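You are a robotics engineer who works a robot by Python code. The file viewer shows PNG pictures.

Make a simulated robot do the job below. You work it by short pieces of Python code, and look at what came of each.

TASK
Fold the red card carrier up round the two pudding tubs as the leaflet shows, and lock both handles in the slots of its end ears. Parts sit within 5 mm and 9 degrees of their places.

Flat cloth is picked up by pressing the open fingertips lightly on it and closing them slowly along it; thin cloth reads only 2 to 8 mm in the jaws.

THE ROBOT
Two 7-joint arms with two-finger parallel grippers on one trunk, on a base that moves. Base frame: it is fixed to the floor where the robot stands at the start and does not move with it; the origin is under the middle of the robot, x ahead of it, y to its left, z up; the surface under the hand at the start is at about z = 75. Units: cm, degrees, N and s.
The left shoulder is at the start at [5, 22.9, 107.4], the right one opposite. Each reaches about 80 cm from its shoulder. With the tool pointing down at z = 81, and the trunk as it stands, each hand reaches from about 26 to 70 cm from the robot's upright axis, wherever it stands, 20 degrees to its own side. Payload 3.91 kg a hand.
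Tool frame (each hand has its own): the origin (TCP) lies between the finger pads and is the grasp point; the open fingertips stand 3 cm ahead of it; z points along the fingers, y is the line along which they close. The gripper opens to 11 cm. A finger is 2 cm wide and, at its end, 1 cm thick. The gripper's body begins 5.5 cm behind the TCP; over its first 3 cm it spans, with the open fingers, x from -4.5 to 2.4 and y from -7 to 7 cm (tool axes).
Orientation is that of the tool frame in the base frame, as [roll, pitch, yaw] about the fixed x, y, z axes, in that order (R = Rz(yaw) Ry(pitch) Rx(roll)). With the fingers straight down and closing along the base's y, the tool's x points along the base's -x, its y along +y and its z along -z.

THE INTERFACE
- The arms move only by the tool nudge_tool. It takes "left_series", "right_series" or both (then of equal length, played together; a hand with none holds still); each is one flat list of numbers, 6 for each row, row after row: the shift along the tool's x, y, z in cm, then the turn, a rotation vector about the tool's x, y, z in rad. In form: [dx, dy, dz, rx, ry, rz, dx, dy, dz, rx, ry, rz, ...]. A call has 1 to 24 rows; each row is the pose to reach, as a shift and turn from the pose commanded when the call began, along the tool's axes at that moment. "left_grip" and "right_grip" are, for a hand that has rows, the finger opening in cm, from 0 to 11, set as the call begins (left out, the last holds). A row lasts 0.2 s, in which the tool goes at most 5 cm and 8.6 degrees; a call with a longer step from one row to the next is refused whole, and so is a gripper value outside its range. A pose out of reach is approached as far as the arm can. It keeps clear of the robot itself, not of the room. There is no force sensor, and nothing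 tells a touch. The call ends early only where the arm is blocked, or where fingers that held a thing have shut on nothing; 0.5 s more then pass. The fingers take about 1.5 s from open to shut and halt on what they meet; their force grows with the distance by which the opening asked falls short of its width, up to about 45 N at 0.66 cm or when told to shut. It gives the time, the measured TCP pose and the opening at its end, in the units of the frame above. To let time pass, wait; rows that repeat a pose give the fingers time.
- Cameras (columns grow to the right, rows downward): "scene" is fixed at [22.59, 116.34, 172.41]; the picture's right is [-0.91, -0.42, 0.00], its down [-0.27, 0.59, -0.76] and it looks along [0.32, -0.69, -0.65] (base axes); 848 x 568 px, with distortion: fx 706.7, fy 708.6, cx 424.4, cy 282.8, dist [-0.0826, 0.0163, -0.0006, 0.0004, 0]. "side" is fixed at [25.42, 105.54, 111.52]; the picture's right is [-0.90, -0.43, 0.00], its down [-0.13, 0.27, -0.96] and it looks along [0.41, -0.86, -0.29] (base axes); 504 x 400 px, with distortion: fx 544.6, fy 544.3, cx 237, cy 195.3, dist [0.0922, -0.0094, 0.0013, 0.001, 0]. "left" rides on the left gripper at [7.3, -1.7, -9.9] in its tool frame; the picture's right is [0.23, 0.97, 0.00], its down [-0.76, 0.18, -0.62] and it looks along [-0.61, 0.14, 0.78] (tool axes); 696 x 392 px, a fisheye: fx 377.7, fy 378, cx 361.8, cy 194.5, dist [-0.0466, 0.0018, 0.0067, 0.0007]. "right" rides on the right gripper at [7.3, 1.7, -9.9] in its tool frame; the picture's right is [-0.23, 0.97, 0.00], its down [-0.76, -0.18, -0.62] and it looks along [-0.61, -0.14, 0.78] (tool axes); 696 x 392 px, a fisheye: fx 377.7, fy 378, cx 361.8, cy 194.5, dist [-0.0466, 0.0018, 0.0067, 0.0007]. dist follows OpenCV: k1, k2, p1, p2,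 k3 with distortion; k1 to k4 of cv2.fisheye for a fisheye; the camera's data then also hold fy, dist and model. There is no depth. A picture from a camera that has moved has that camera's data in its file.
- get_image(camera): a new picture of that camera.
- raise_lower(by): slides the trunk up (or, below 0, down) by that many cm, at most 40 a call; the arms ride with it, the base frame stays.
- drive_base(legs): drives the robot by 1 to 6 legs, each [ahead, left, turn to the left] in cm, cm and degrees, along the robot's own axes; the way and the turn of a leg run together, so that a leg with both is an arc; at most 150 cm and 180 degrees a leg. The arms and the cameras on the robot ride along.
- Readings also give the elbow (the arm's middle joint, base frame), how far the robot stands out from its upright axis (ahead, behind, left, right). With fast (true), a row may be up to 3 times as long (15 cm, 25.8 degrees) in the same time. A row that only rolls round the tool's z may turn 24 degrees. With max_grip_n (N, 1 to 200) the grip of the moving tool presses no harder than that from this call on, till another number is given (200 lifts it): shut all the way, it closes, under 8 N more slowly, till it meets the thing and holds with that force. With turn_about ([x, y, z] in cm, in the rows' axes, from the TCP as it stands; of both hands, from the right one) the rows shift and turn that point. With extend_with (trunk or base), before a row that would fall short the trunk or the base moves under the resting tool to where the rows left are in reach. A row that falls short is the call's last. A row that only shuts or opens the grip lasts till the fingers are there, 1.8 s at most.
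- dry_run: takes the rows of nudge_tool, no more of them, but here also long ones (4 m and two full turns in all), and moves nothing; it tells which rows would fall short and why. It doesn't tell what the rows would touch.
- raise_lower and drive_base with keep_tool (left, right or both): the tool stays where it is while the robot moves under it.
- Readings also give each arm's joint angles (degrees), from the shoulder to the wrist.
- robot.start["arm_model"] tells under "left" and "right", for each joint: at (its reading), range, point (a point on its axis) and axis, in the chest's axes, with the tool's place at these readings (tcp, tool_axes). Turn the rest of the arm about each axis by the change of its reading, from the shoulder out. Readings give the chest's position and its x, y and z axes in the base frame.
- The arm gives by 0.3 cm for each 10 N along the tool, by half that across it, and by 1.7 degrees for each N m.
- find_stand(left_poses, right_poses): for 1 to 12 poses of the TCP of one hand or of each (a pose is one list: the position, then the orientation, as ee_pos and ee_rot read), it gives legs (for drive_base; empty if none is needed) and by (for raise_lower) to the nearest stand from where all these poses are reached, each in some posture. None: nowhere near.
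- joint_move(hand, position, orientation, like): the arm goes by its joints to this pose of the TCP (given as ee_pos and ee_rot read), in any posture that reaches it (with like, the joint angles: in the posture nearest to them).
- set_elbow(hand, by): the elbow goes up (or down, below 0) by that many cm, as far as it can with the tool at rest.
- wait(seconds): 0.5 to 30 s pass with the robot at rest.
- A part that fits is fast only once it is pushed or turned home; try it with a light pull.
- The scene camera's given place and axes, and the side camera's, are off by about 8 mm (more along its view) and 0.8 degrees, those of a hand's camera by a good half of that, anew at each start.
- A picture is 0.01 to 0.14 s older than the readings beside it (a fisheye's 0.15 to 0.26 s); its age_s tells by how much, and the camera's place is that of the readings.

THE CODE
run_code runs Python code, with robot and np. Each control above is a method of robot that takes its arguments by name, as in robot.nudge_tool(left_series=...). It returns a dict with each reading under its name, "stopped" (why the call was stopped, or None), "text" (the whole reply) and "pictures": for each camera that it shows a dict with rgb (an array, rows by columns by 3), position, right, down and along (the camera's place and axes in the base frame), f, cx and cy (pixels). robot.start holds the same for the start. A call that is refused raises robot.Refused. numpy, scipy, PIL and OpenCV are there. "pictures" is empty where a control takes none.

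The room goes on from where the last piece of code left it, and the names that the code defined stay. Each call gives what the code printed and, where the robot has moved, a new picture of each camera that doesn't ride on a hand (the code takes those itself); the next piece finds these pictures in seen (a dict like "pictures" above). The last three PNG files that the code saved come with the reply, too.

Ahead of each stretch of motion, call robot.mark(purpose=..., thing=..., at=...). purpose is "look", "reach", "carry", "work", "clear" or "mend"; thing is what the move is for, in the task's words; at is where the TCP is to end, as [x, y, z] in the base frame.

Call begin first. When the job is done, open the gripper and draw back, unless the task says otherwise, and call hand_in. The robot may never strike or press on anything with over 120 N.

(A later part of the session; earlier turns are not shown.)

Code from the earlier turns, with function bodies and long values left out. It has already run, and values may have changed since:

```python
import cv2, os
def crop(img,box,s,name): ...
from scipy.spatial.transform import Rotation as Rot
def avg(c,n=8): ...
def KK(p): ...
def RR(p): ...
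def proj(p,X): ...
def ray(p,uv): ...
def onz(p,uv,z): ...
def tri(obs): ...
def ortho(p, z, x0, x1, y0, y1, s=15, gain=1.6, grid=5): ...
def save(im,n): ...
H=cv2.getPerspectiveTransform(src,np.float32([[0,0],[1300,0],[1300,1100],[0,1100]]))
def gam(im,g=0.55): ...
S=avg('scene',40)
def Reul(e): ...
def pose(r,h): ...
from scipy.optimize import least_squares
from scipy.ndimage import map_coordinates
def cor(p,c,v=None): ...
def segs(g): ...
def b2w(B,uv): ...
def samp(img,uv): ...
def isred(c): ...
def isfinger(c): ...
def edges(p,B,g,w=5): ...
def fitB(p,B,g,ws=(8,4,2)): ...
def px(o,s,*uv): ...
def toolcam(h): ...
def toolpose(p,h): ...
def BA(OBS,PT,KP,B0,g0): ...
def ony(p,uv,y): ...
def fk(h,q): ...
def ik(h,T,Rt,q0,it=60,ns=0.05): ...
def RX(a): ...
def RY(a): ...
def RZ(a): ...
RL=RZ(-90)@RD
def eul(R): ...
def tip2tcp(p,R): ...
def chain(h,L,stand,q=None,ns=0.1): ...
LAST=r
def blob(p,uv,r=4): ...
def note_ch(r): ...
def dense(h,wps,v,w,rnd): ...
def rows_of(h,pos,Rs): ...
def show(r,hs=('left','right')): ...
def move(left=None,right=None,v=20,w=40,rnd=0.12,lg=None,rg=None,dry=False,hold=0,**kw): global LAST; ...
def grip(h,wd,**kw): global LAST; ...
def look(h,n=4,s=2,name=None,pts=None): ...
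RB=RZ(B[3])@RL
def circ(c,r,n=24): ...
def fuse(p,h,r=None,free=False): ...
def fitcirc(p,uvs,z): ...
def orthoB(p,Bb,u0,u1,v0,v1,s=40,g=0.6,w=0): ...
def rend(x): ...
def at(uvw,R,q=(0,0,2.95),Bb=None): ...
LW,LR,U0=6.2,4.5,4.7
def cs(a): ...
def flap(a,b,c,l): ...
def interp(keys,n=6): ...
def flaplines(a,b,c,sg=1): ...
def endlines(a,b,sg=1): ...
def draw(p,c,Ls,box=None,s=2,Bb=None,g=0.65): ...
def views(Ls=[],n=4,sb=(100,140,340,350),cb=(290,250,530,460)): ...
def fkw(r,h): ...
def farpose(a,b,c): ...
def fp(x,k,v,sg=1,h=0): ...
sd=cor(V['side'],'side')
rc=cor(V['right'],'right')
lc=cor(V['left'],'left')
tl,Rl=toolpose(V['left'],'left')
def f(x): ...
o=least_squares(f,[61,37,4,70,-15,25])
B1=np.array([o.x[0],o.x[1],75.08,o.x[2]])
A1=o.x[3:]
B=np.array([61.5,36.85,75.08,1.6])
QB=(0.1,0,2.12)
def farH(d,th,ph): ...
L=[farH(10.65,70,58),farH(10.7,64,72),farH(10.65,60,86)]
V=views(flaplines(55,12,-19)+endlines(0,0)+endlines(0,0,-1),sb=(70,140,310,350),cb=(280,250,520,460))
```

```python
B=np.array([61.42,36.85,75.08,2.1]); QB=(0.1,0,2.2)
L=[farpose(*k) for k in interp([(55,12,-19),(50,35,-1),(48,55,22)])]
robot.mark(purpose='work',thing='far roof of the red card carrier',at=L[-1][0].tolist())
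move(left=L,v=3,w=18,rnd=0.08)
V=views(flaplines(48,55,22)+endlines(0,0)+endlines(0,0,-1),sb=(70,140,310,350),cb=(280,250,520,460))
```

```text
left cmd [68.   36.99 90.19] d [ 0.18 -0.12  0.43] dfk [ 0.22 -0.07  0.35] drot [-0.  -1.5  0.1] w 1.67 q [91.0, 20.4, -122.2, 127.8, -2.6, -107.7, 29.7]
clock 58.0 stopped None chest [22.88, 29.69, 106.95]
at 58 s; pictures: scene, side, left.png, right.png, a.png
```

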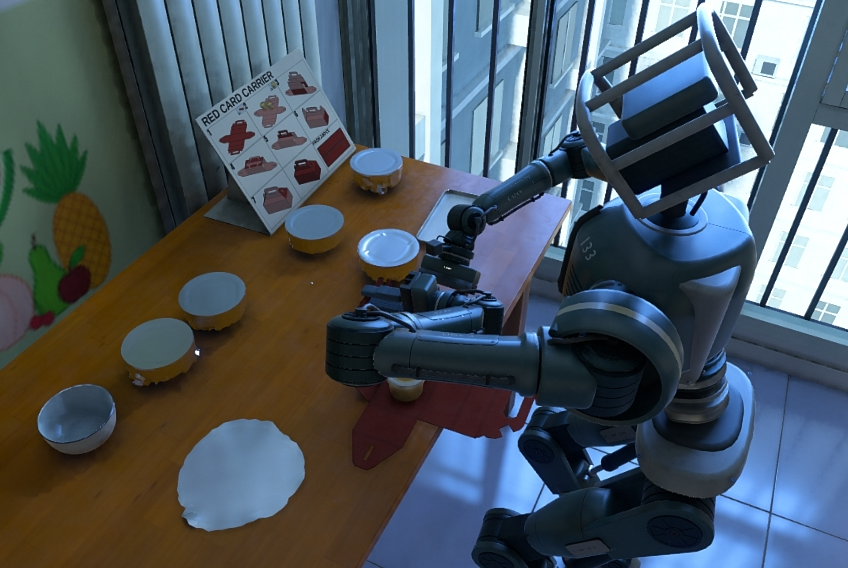

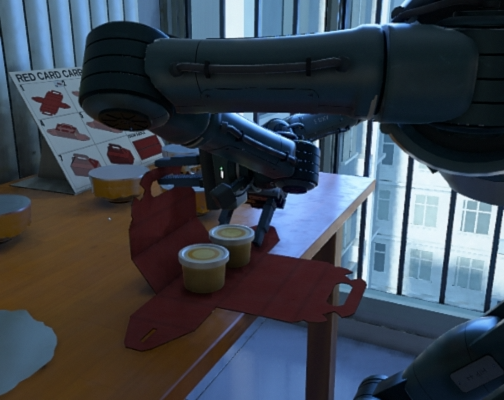

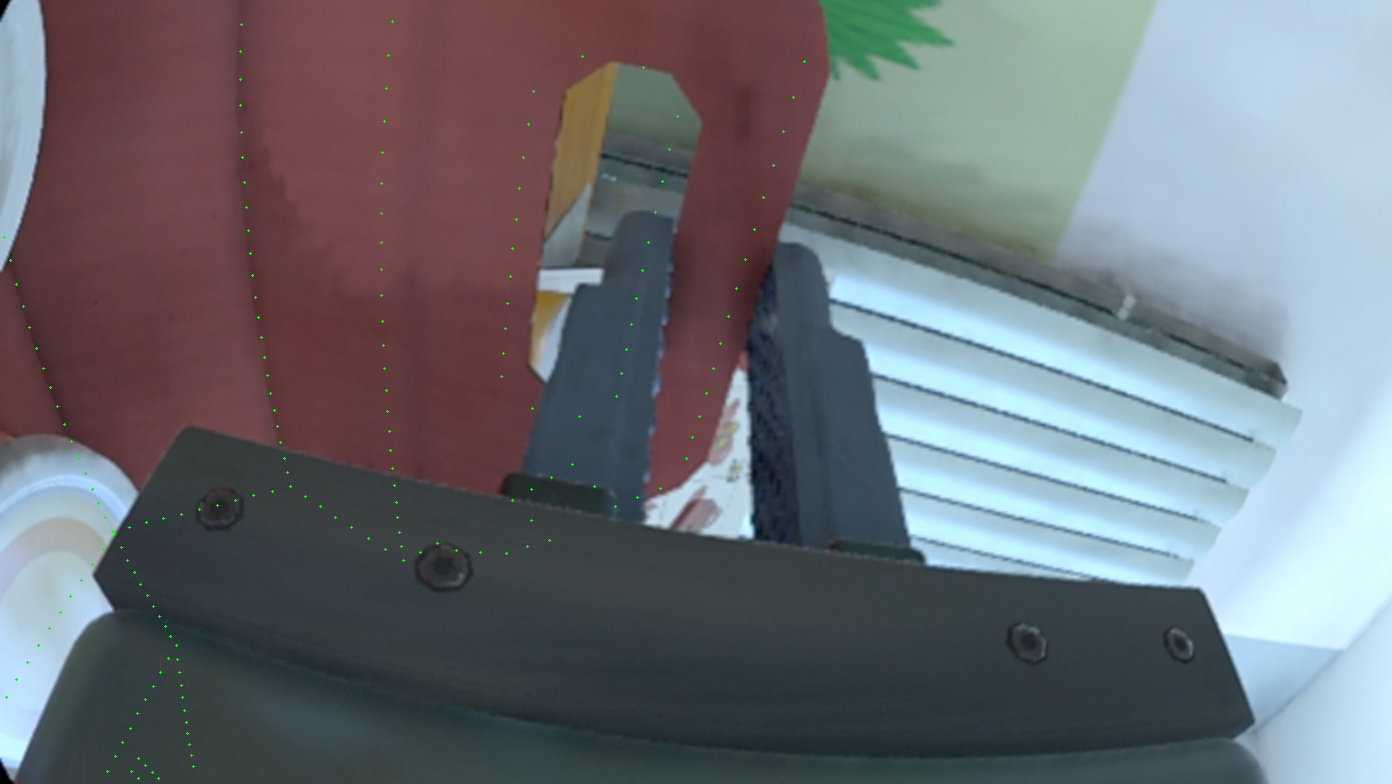

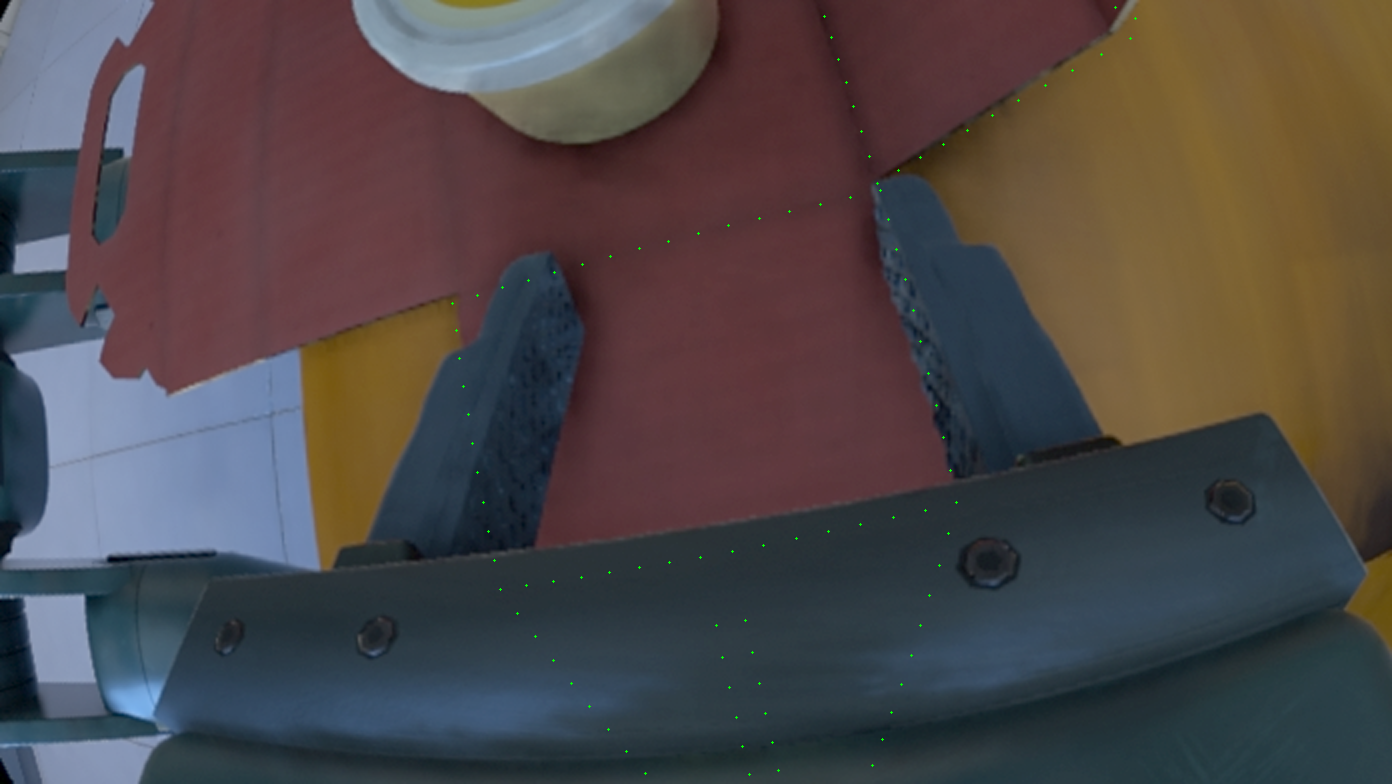

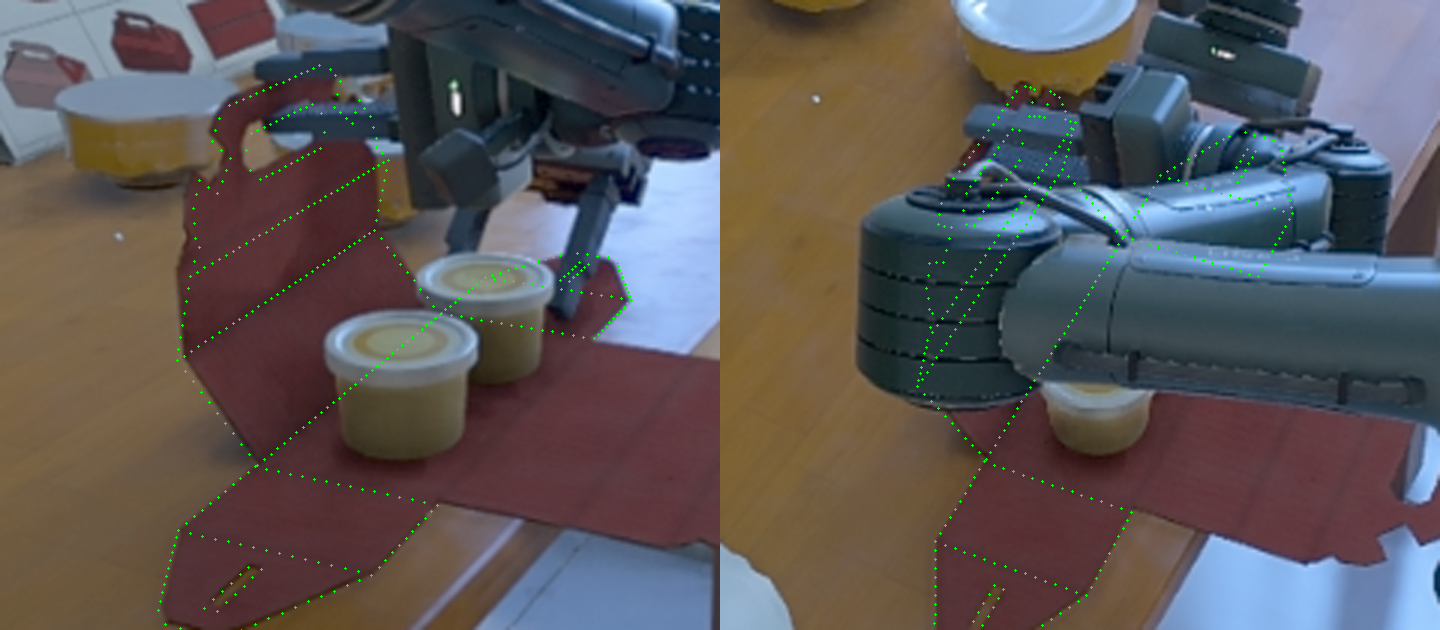

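```python
L=[farpose(*k) for k in interp([(48,55,22),(52,58,58),(57,80,92),(58,100,110)])]
robot.mark(purpose='work',thing='far roof and handle of the red card carrier',at=L[-1][0].tolist())
move(left=L,v=3,w=18,rnd=0.1)
V=views(flaplines(58,100,110)+endlines(0,0)+endlines(0,0,-1),sb=(70,140,310,350),cb=(280,250,520,460))
```

```text
left cmd [67.51 36.97 87.84] d [ 0.01 -0.11 -0.05] dfk [ 0.01 -0.04  0.14] drot [ 0.1  0.1 -0.2] w 0.09 q [93.7, 27.8, -107.3, 126.8, 36.4, -88.3, 18.0]
clock 61.6 stopped None chest [22.87, 29.56, 107.15]
at 62 s; pictures: scene, side, left.png, right.png, a.png
```

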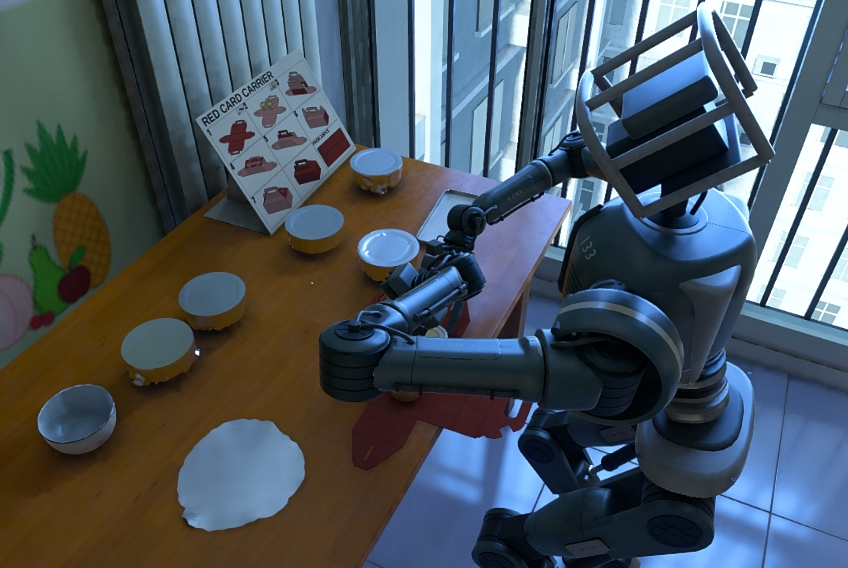

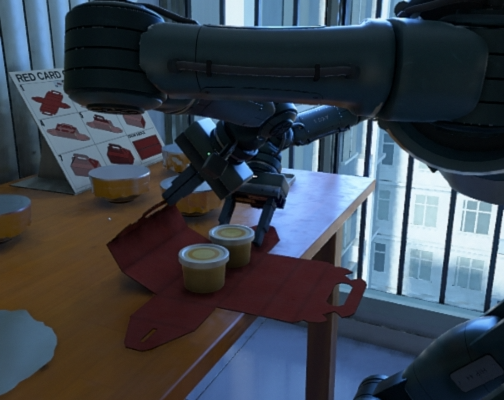

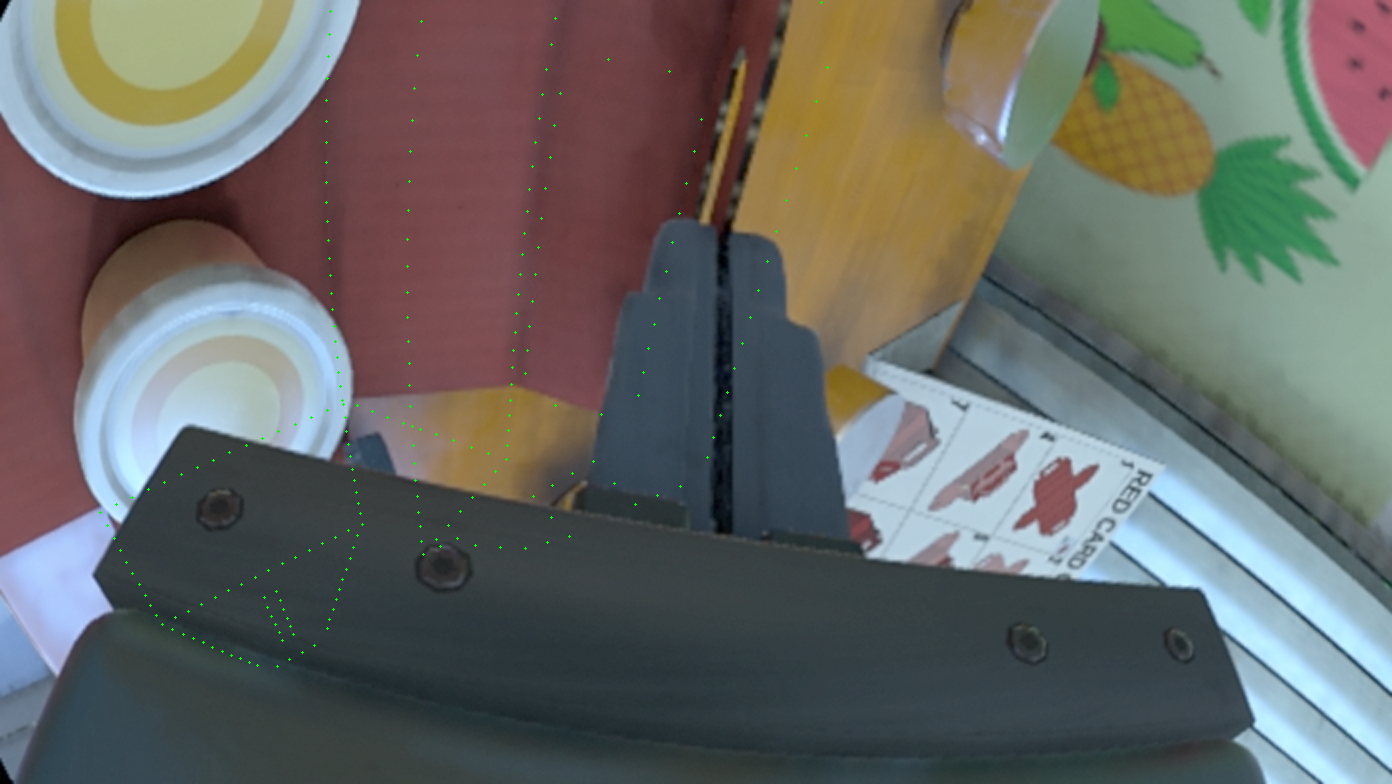

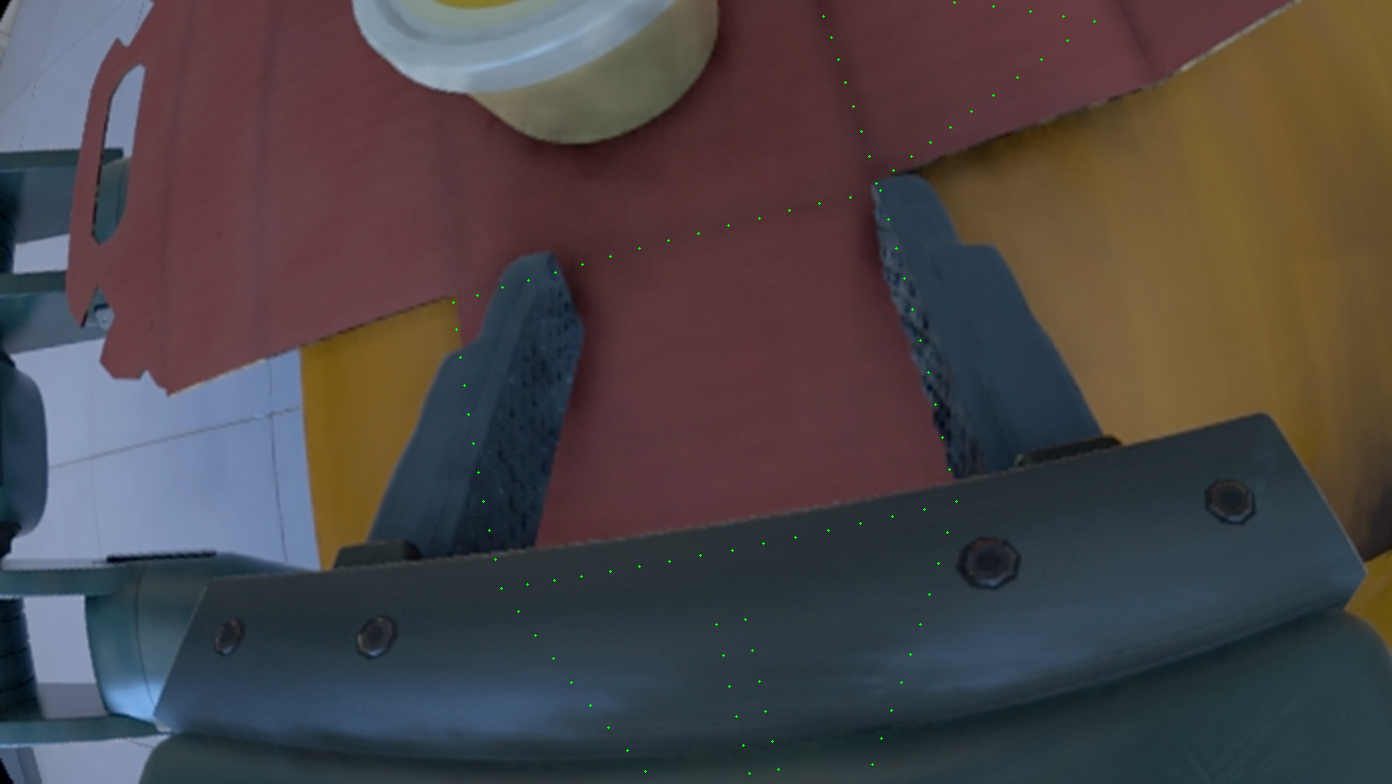

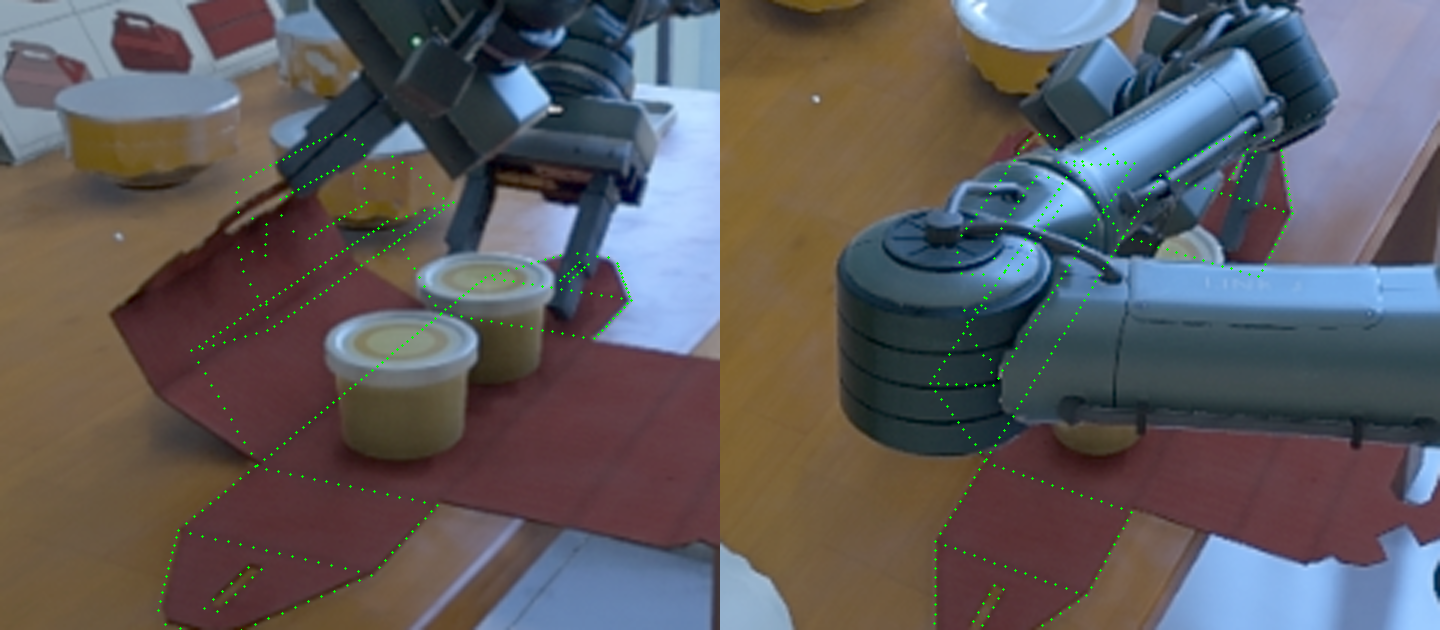

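```python
HV=[V]
sd=cor(V['side'],'side');rc=cor(V['right'],'right');lc=cor(V['left'],'left')
tl,Rl=toolpose(V['left'],'left')
def w2b(X,Bb=None):
    Bb=B if Bb is None else Bb
    return (np.atleast_2d(X)-Bb[:3])@RZ(Bb[3])
def onv(p,uv,v):
    d=ray(p,uv)@RZ(B[3]); o=w2b(p['position'])[0]; return o+d*((v-o[1])/d[:,1])[:,None]
print(onv(sd,[px((70,140),3,*q) for q in [(258,460),(155,393),(112,316)]],10.03).round(2))
print(onv(rc,[px((0,0),2,*q) for q in [(1158,80),(1300,2)]],-10.03).round(2))
print(onv(lc,[px((0,0),2,*q) for q in [(518,386),(598,410)]],-10.03).round(2))
print('tip',w2b(tl+Rl@[0,0,2.97]))
save(draw(V['side'],'side',[],(95,150,255,310),7),'a.png')
save(draw(V['left'],'left',[],(280,0,460,160),6),'left.png')
im=cv2.warpPerspective(S['rgb'],np.diag([1.2,1.2,1.])@H,(1560,1320),flags=cv2.INTER_CUBIC)
save(np.clip(im[120:]*1.5,0,255).astype(np.uint8),'b.png')
```

```text
[[ 4.67 10.03  0.29]
 [10.22 10.03  2.73]
 [12.38 10.03  6.34]]
[[ 10.15 -10.03   2.85]
 [ 12.17 -10.03   5.55]]
[[ 10.34 -10.03   2.61]
 [ 11.94 -10.03   5.06]]
tip [[ 8.29048683 -0.17275654 10.8241129 ]]
at 62 s; pictures: a.png, left.png, b.png
```

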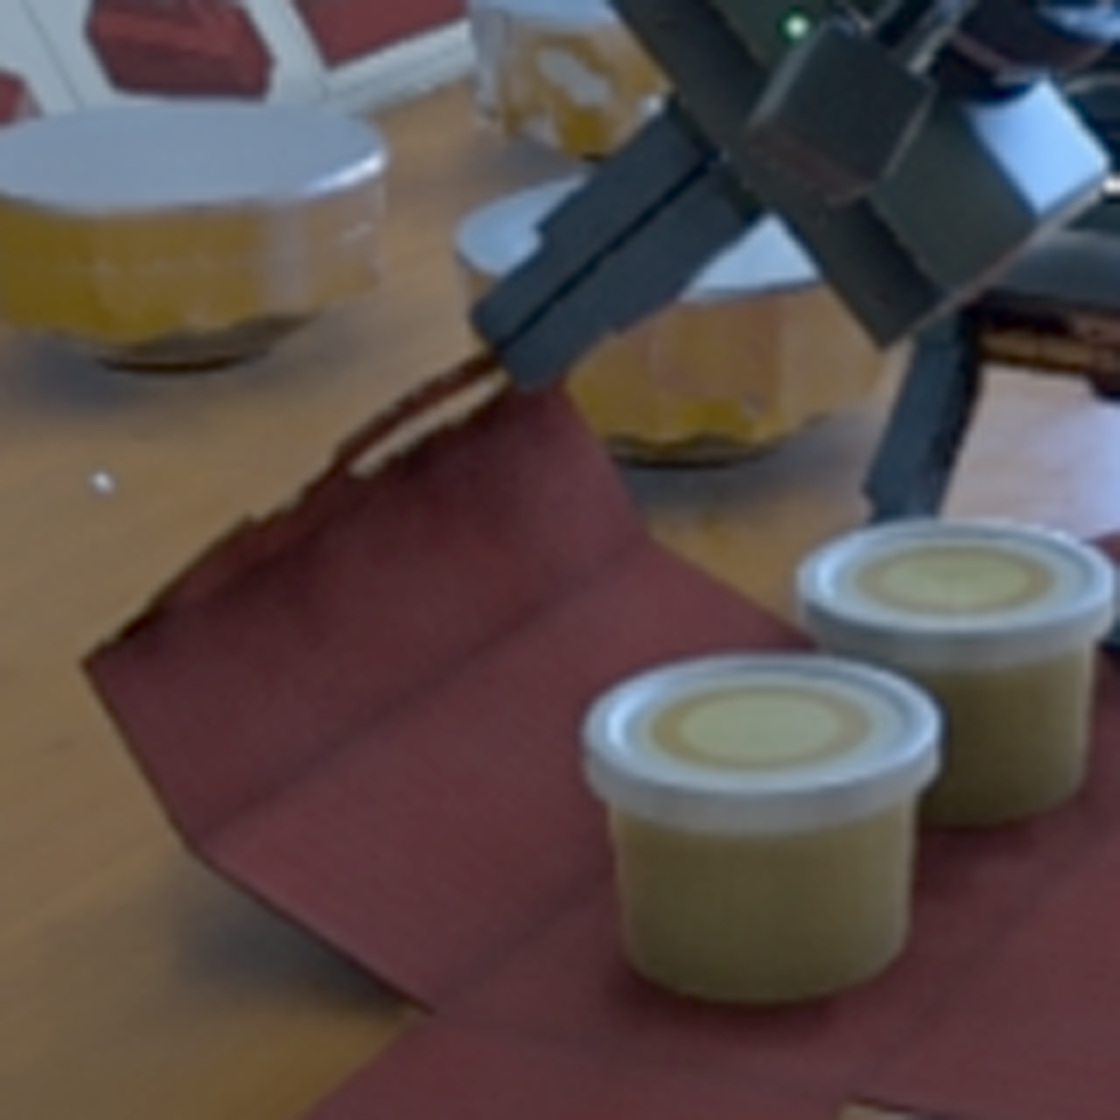

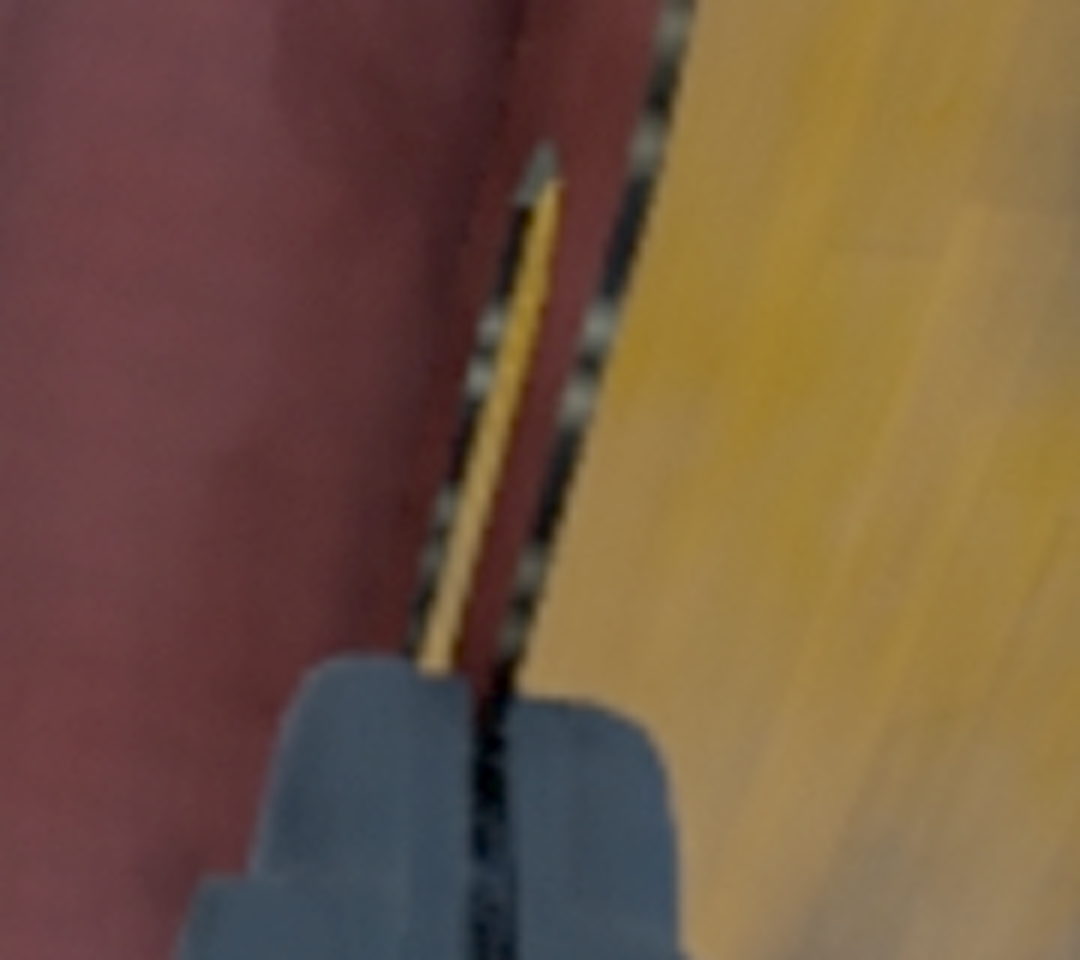

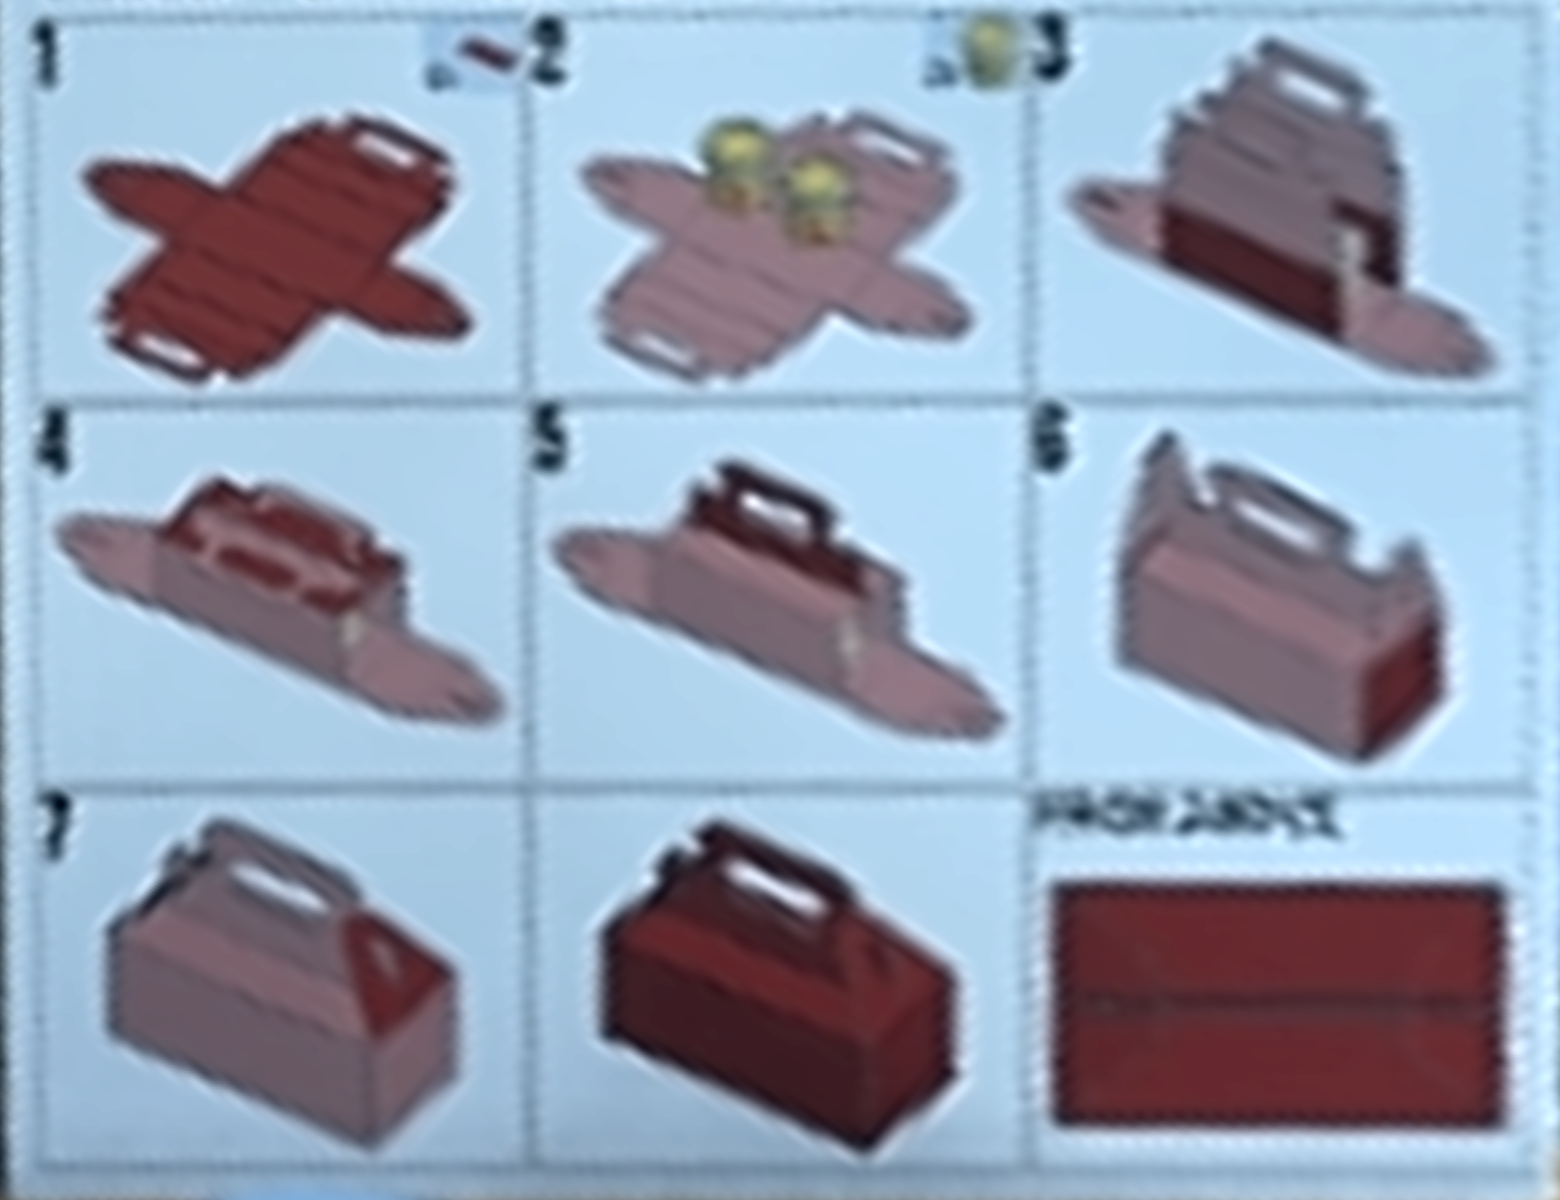

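```python
robot.mark(purpose='mend',thing='far handle of the red card carrier',at=[73.5,37.3,86])
grip('left',2.5)
L=[at([10,0,13],RY(-35)@RL),at([12.5,0,14.5],RY(-10)@RL)]
move(left=L,v=6,w=30,lg=5)
V=views(endlines(0,0)+endlines(0,0,-1),sb=(70,140,310,350),cb=(280,250,520,460)); HV.append(V)
save(draw(V['side'],'side',[],(80,160,240,310),7),'a.png')
```

```text
left cmd [67.51 36.97 87.84] d [-0.01 -0.09 -0.04] dfk [-0.01 -0.02  0.13] drot [ 0.  -0.1 -0.2] w 2.51 q [93.7, 27.8, -107.4, 126.9, 36.2, -88.4, 18.1]
clock 62.4 stopped None chest [22.87, 29.57, 107.15]
left cmd [73.4  37.29 92.49] d [-0.03  0.02  0.13] dfk [ 0.02 -0.05  0.06] drot [0.1 0.1 0.2] w 5.02 q [98.0, 24.8, -92.9, 91.9, 88.1, -86.8, -21.0]
clock 64.7 stopped None chest [22.9, 29.58, 106.94]
at 65 s; pictures: scene, side, left.png, right.png, a.png
```

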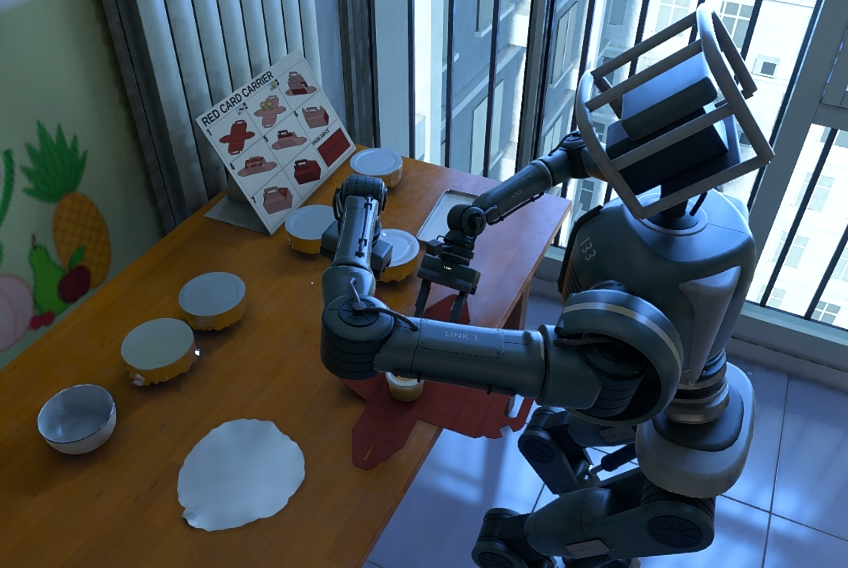

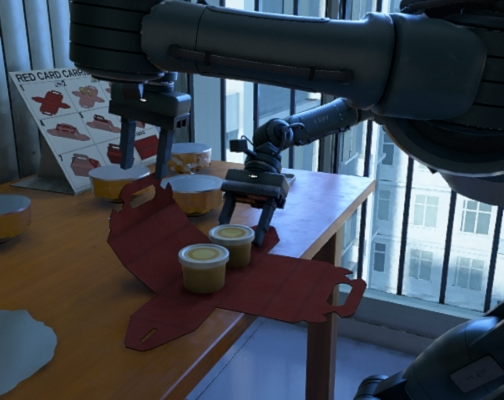

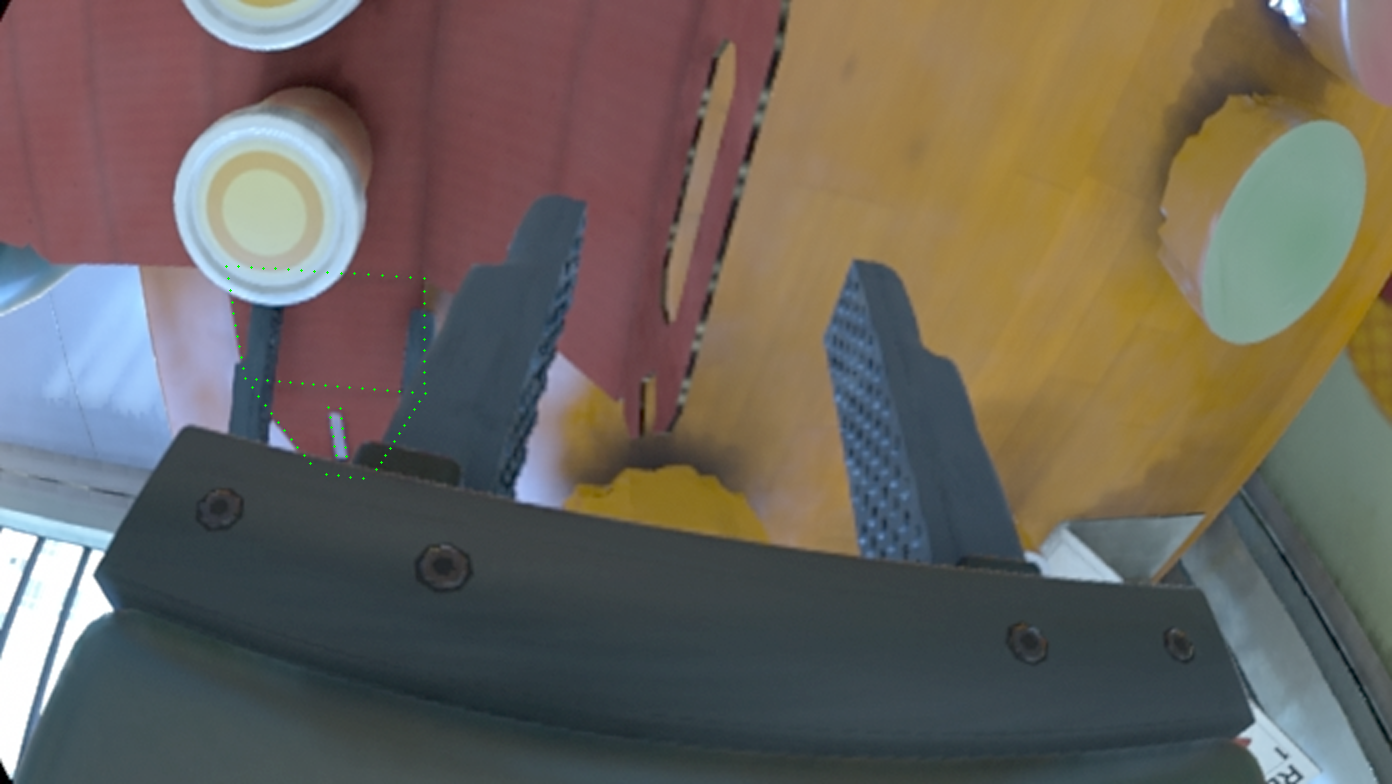

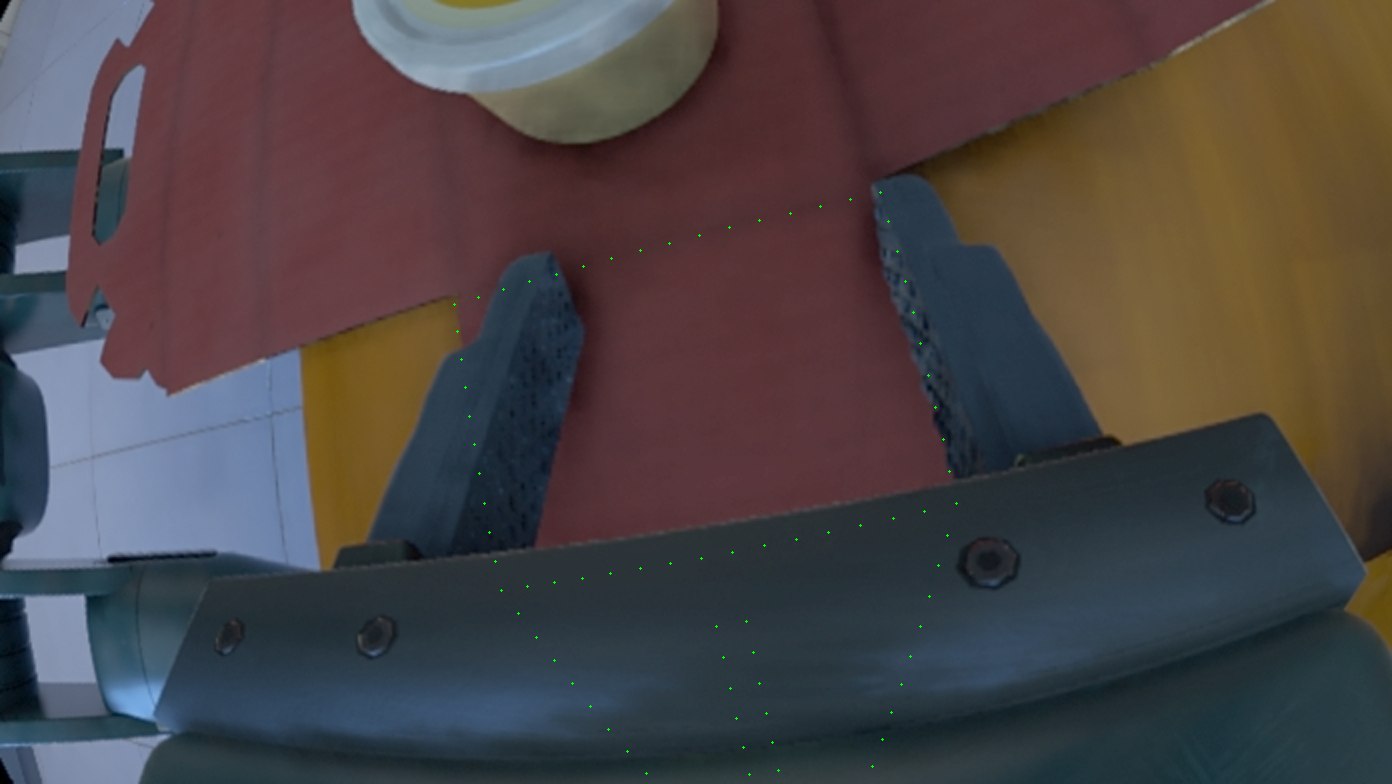

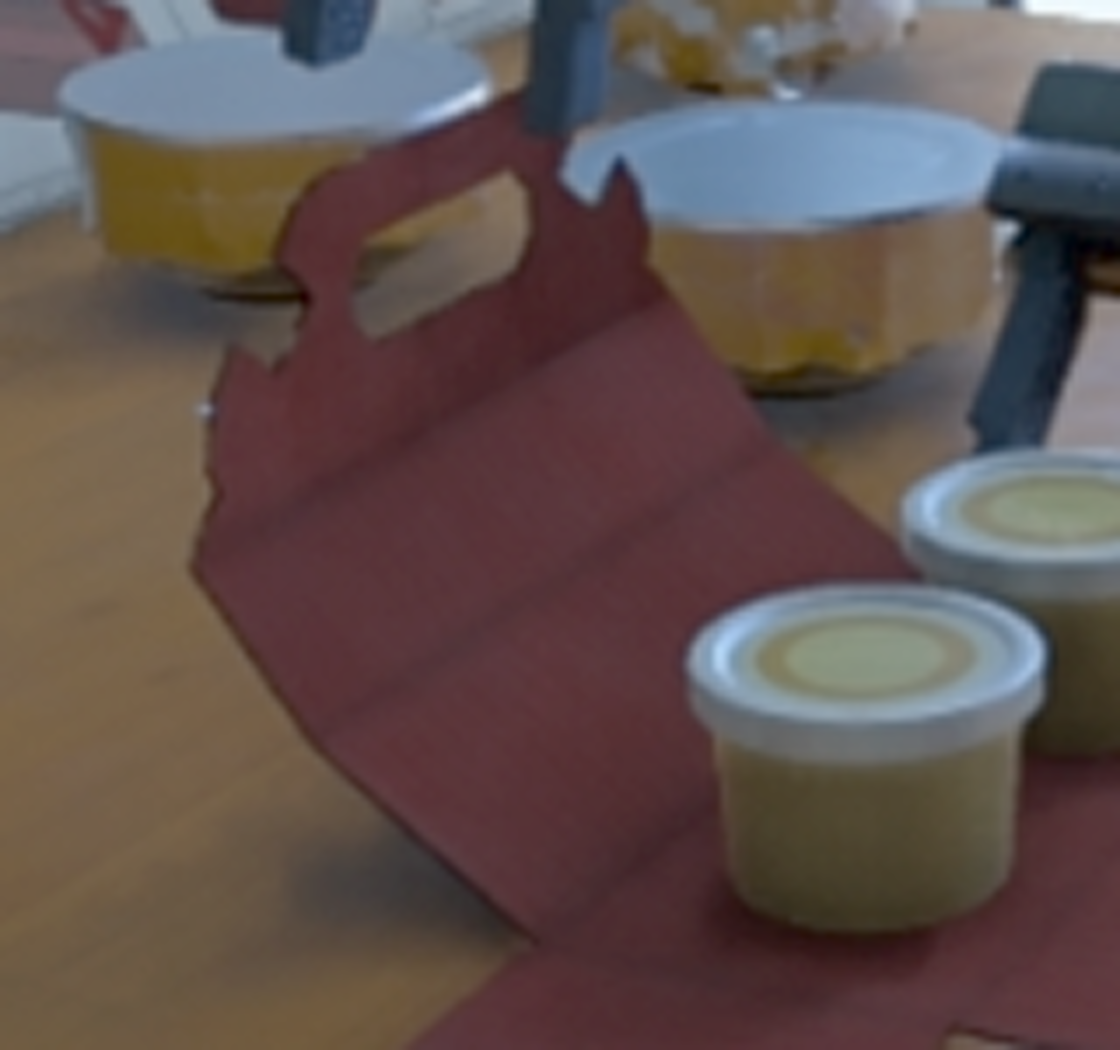

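```python
def redmap(rgb):
    a=cv2.GaussianBlur(rgb.astype(np.float32),(0,0),0.7)+2; r,g,b=a[...,0],a[...,1],a[...,2]
    return ((r>1.3*g)&(b>0.78*g)&(r>1.1*b)).astype(np.float32)
def model_edges(A,parts):
    E=[]
    for k,sg in (('far',1),('near',-1)):
        if k in parts:
            Ls=flaplines(*A[k],sg)
            for Q in Ls[:2]: E+=[(Q[0],Q[1],6),(Q[2],Q[3],6)]
            E+=[(Ls[2][i],Ls[2][i+1],8 if i==9 else 2) for i in range(19)]+[(Ls[3][i],Ls[3][(i+1)%8],5 if i in(3,7) else 1) for i in range(8)]
    for k,sg in (('L',1),('R',-1)):
        if k in parts:
            Ls=endlines(*A[k],sg); Q=Ls[0]; E+=[(Q[0],Q[1],6),(Q[2],Q[3],6)]+[(Ls[1][i],Ls[1][i+1],(6,1,3,1,6)[i]) for i in range(5)]
    P=[];T=[]
    for a,b,n in E:
        a=np.array(a);b=np.array(b)
        for t in (np.arange(n)+0.5)/n: P.append(a+t*(b-a));T.append((b-a)/np.linalg.norm(b-a))
    return np.array(P),np.array(T)
def fitall(V,A,free,cams=('scene','side','left','right'),parts=('far','near','L','R'),ws=(1.0,0.6,0.35),Bb=None):
    A={k:np.array(v,float) for k,v in A.items()}; Bb=(B if Bb is None else Bb).copy(); RM={c:redmap(V[c]['rgb']) for c in cams}; LM={c:V[c]['rgb']@np.array([.3,.59,.11]) for c in cams}; CP={c:cor(V[c],c) for c in cams}
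    def un(x):
        A2=dict(A);i=3
        for k in free: A2[k]=x[i:i+len(A[k])]; i+=len(A[k])
        return np.array([x[0],x[1],Bb[2],x[2]]),A2
    x=np.r_[Bb[0],Bb[1],Bb[3],np.concatenate([A[k] for k in free]+[[]])]; x0=x.copy()
    for w in ws:
        B2,A2=un(x);P,T=model_edges(A2,parts);O={}
        for c in cams:
            W=b2w(B2,P);a=proj(CP[c],W);t=proj(CP[c],b2w(B2,P+0.05*T))-a;t/=np.linalg.norm(t,axis=1)[:,None]+1e-9;n=np.c_[-t[:,1],t[:,0]]
            sc_=V[c]['f']/np.linalg.norm(W-CP[c]['position'],axis=1); o=[]
            for i in range(len(P)):
                if not(5<a[i,0]<RM[c].shape[1]-5 and 5<a[i,1]<RM[c].shape[0]-5): continue
                m=max(w*sc_[i],2)+2.5; s=np.arange(-m,m,0.25);q=a[i]+s[:,None]*n[i]; pr=map_coordinates(RM[c],[q[:,1],q[:,0]],order=1,mode='nearest')>0.5
                k=np.nonzero(pr[1:]!=pr[:-1])[0]; k=k[(k>=9)&(k<len(s)-10)]
                if len(k)==0: continue
                k=k[np.argmin(np.abs(s[k]))]; l=map_coordinates(LM[c],[q[:,1],q[:,0]],order=1,mode='nearest'); d=np.abs(np.gradient(l))[k-6:k+7]**2+1e-6
                o.append((i,a[i]+(s[k-6:k+7]*d).sum()/d.sum()*n[i],n[i],np.hypot(0.5,0.07*sc_[i])))
            if o:O[c]=[np.array(z) for z in zip(*o)]
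        def f(x):
            B2,A2=un(x);W=b2w(B2,model_edges(A2,parts)[0])
            return np.concatenate([((proj(CP[c],W[I])-U)*N).sum(1)/s for c,(I,U,N,s) in O.items()]+[(x-x0)/15])
        o=least_squares(f,x,loss='cauchy',f_scale=max(1,w*4));x=o.x
    B2,A2=un(x); print('B',B2.round(2),{k:A2[k].round(1) for k in free},{c:len(O[c][0]) for c in O},np.median(np.abs(o.fun)).round(2)); return B2,A2
def alllines(A): return flaplines(*A['far'])+flaplines(*A['near'],-1)+endlines(*A['L'])+endlines(*A['R'],-1)
def showV(V,Ls,Bb=None,sb=(110,140,350,350),cb=(300,250,540,460)):
    for h in ('left','right'): save(draw(V[h],h,Ls,Bb=Bb),h+'.png')
    save(np.hstack([draw(V['side'],'side',Ls,sb,3,Bb),draw(V['scene'],'scene',Ls,cb,3,Bb)]),'a.png')
A={'far':(36,16,-40),'near':(0,0,0),'L':(0,0),'R':(0,0)}
B2,A=fitall(V,A,['far','near']); showV(V,alllines(A),B2)
```

```text
B [61.49 36.85 75.08  2.2 ] {'far': array([ 36.2,  13.9, -42.4]), 'near': array([ 1.2, -0.6,  1. ])} {'scene': 92, 'side': 174, 'left': 62, 'right': 75} 0.74
at 65 s; pictures: left.png, right.png, a.png
```

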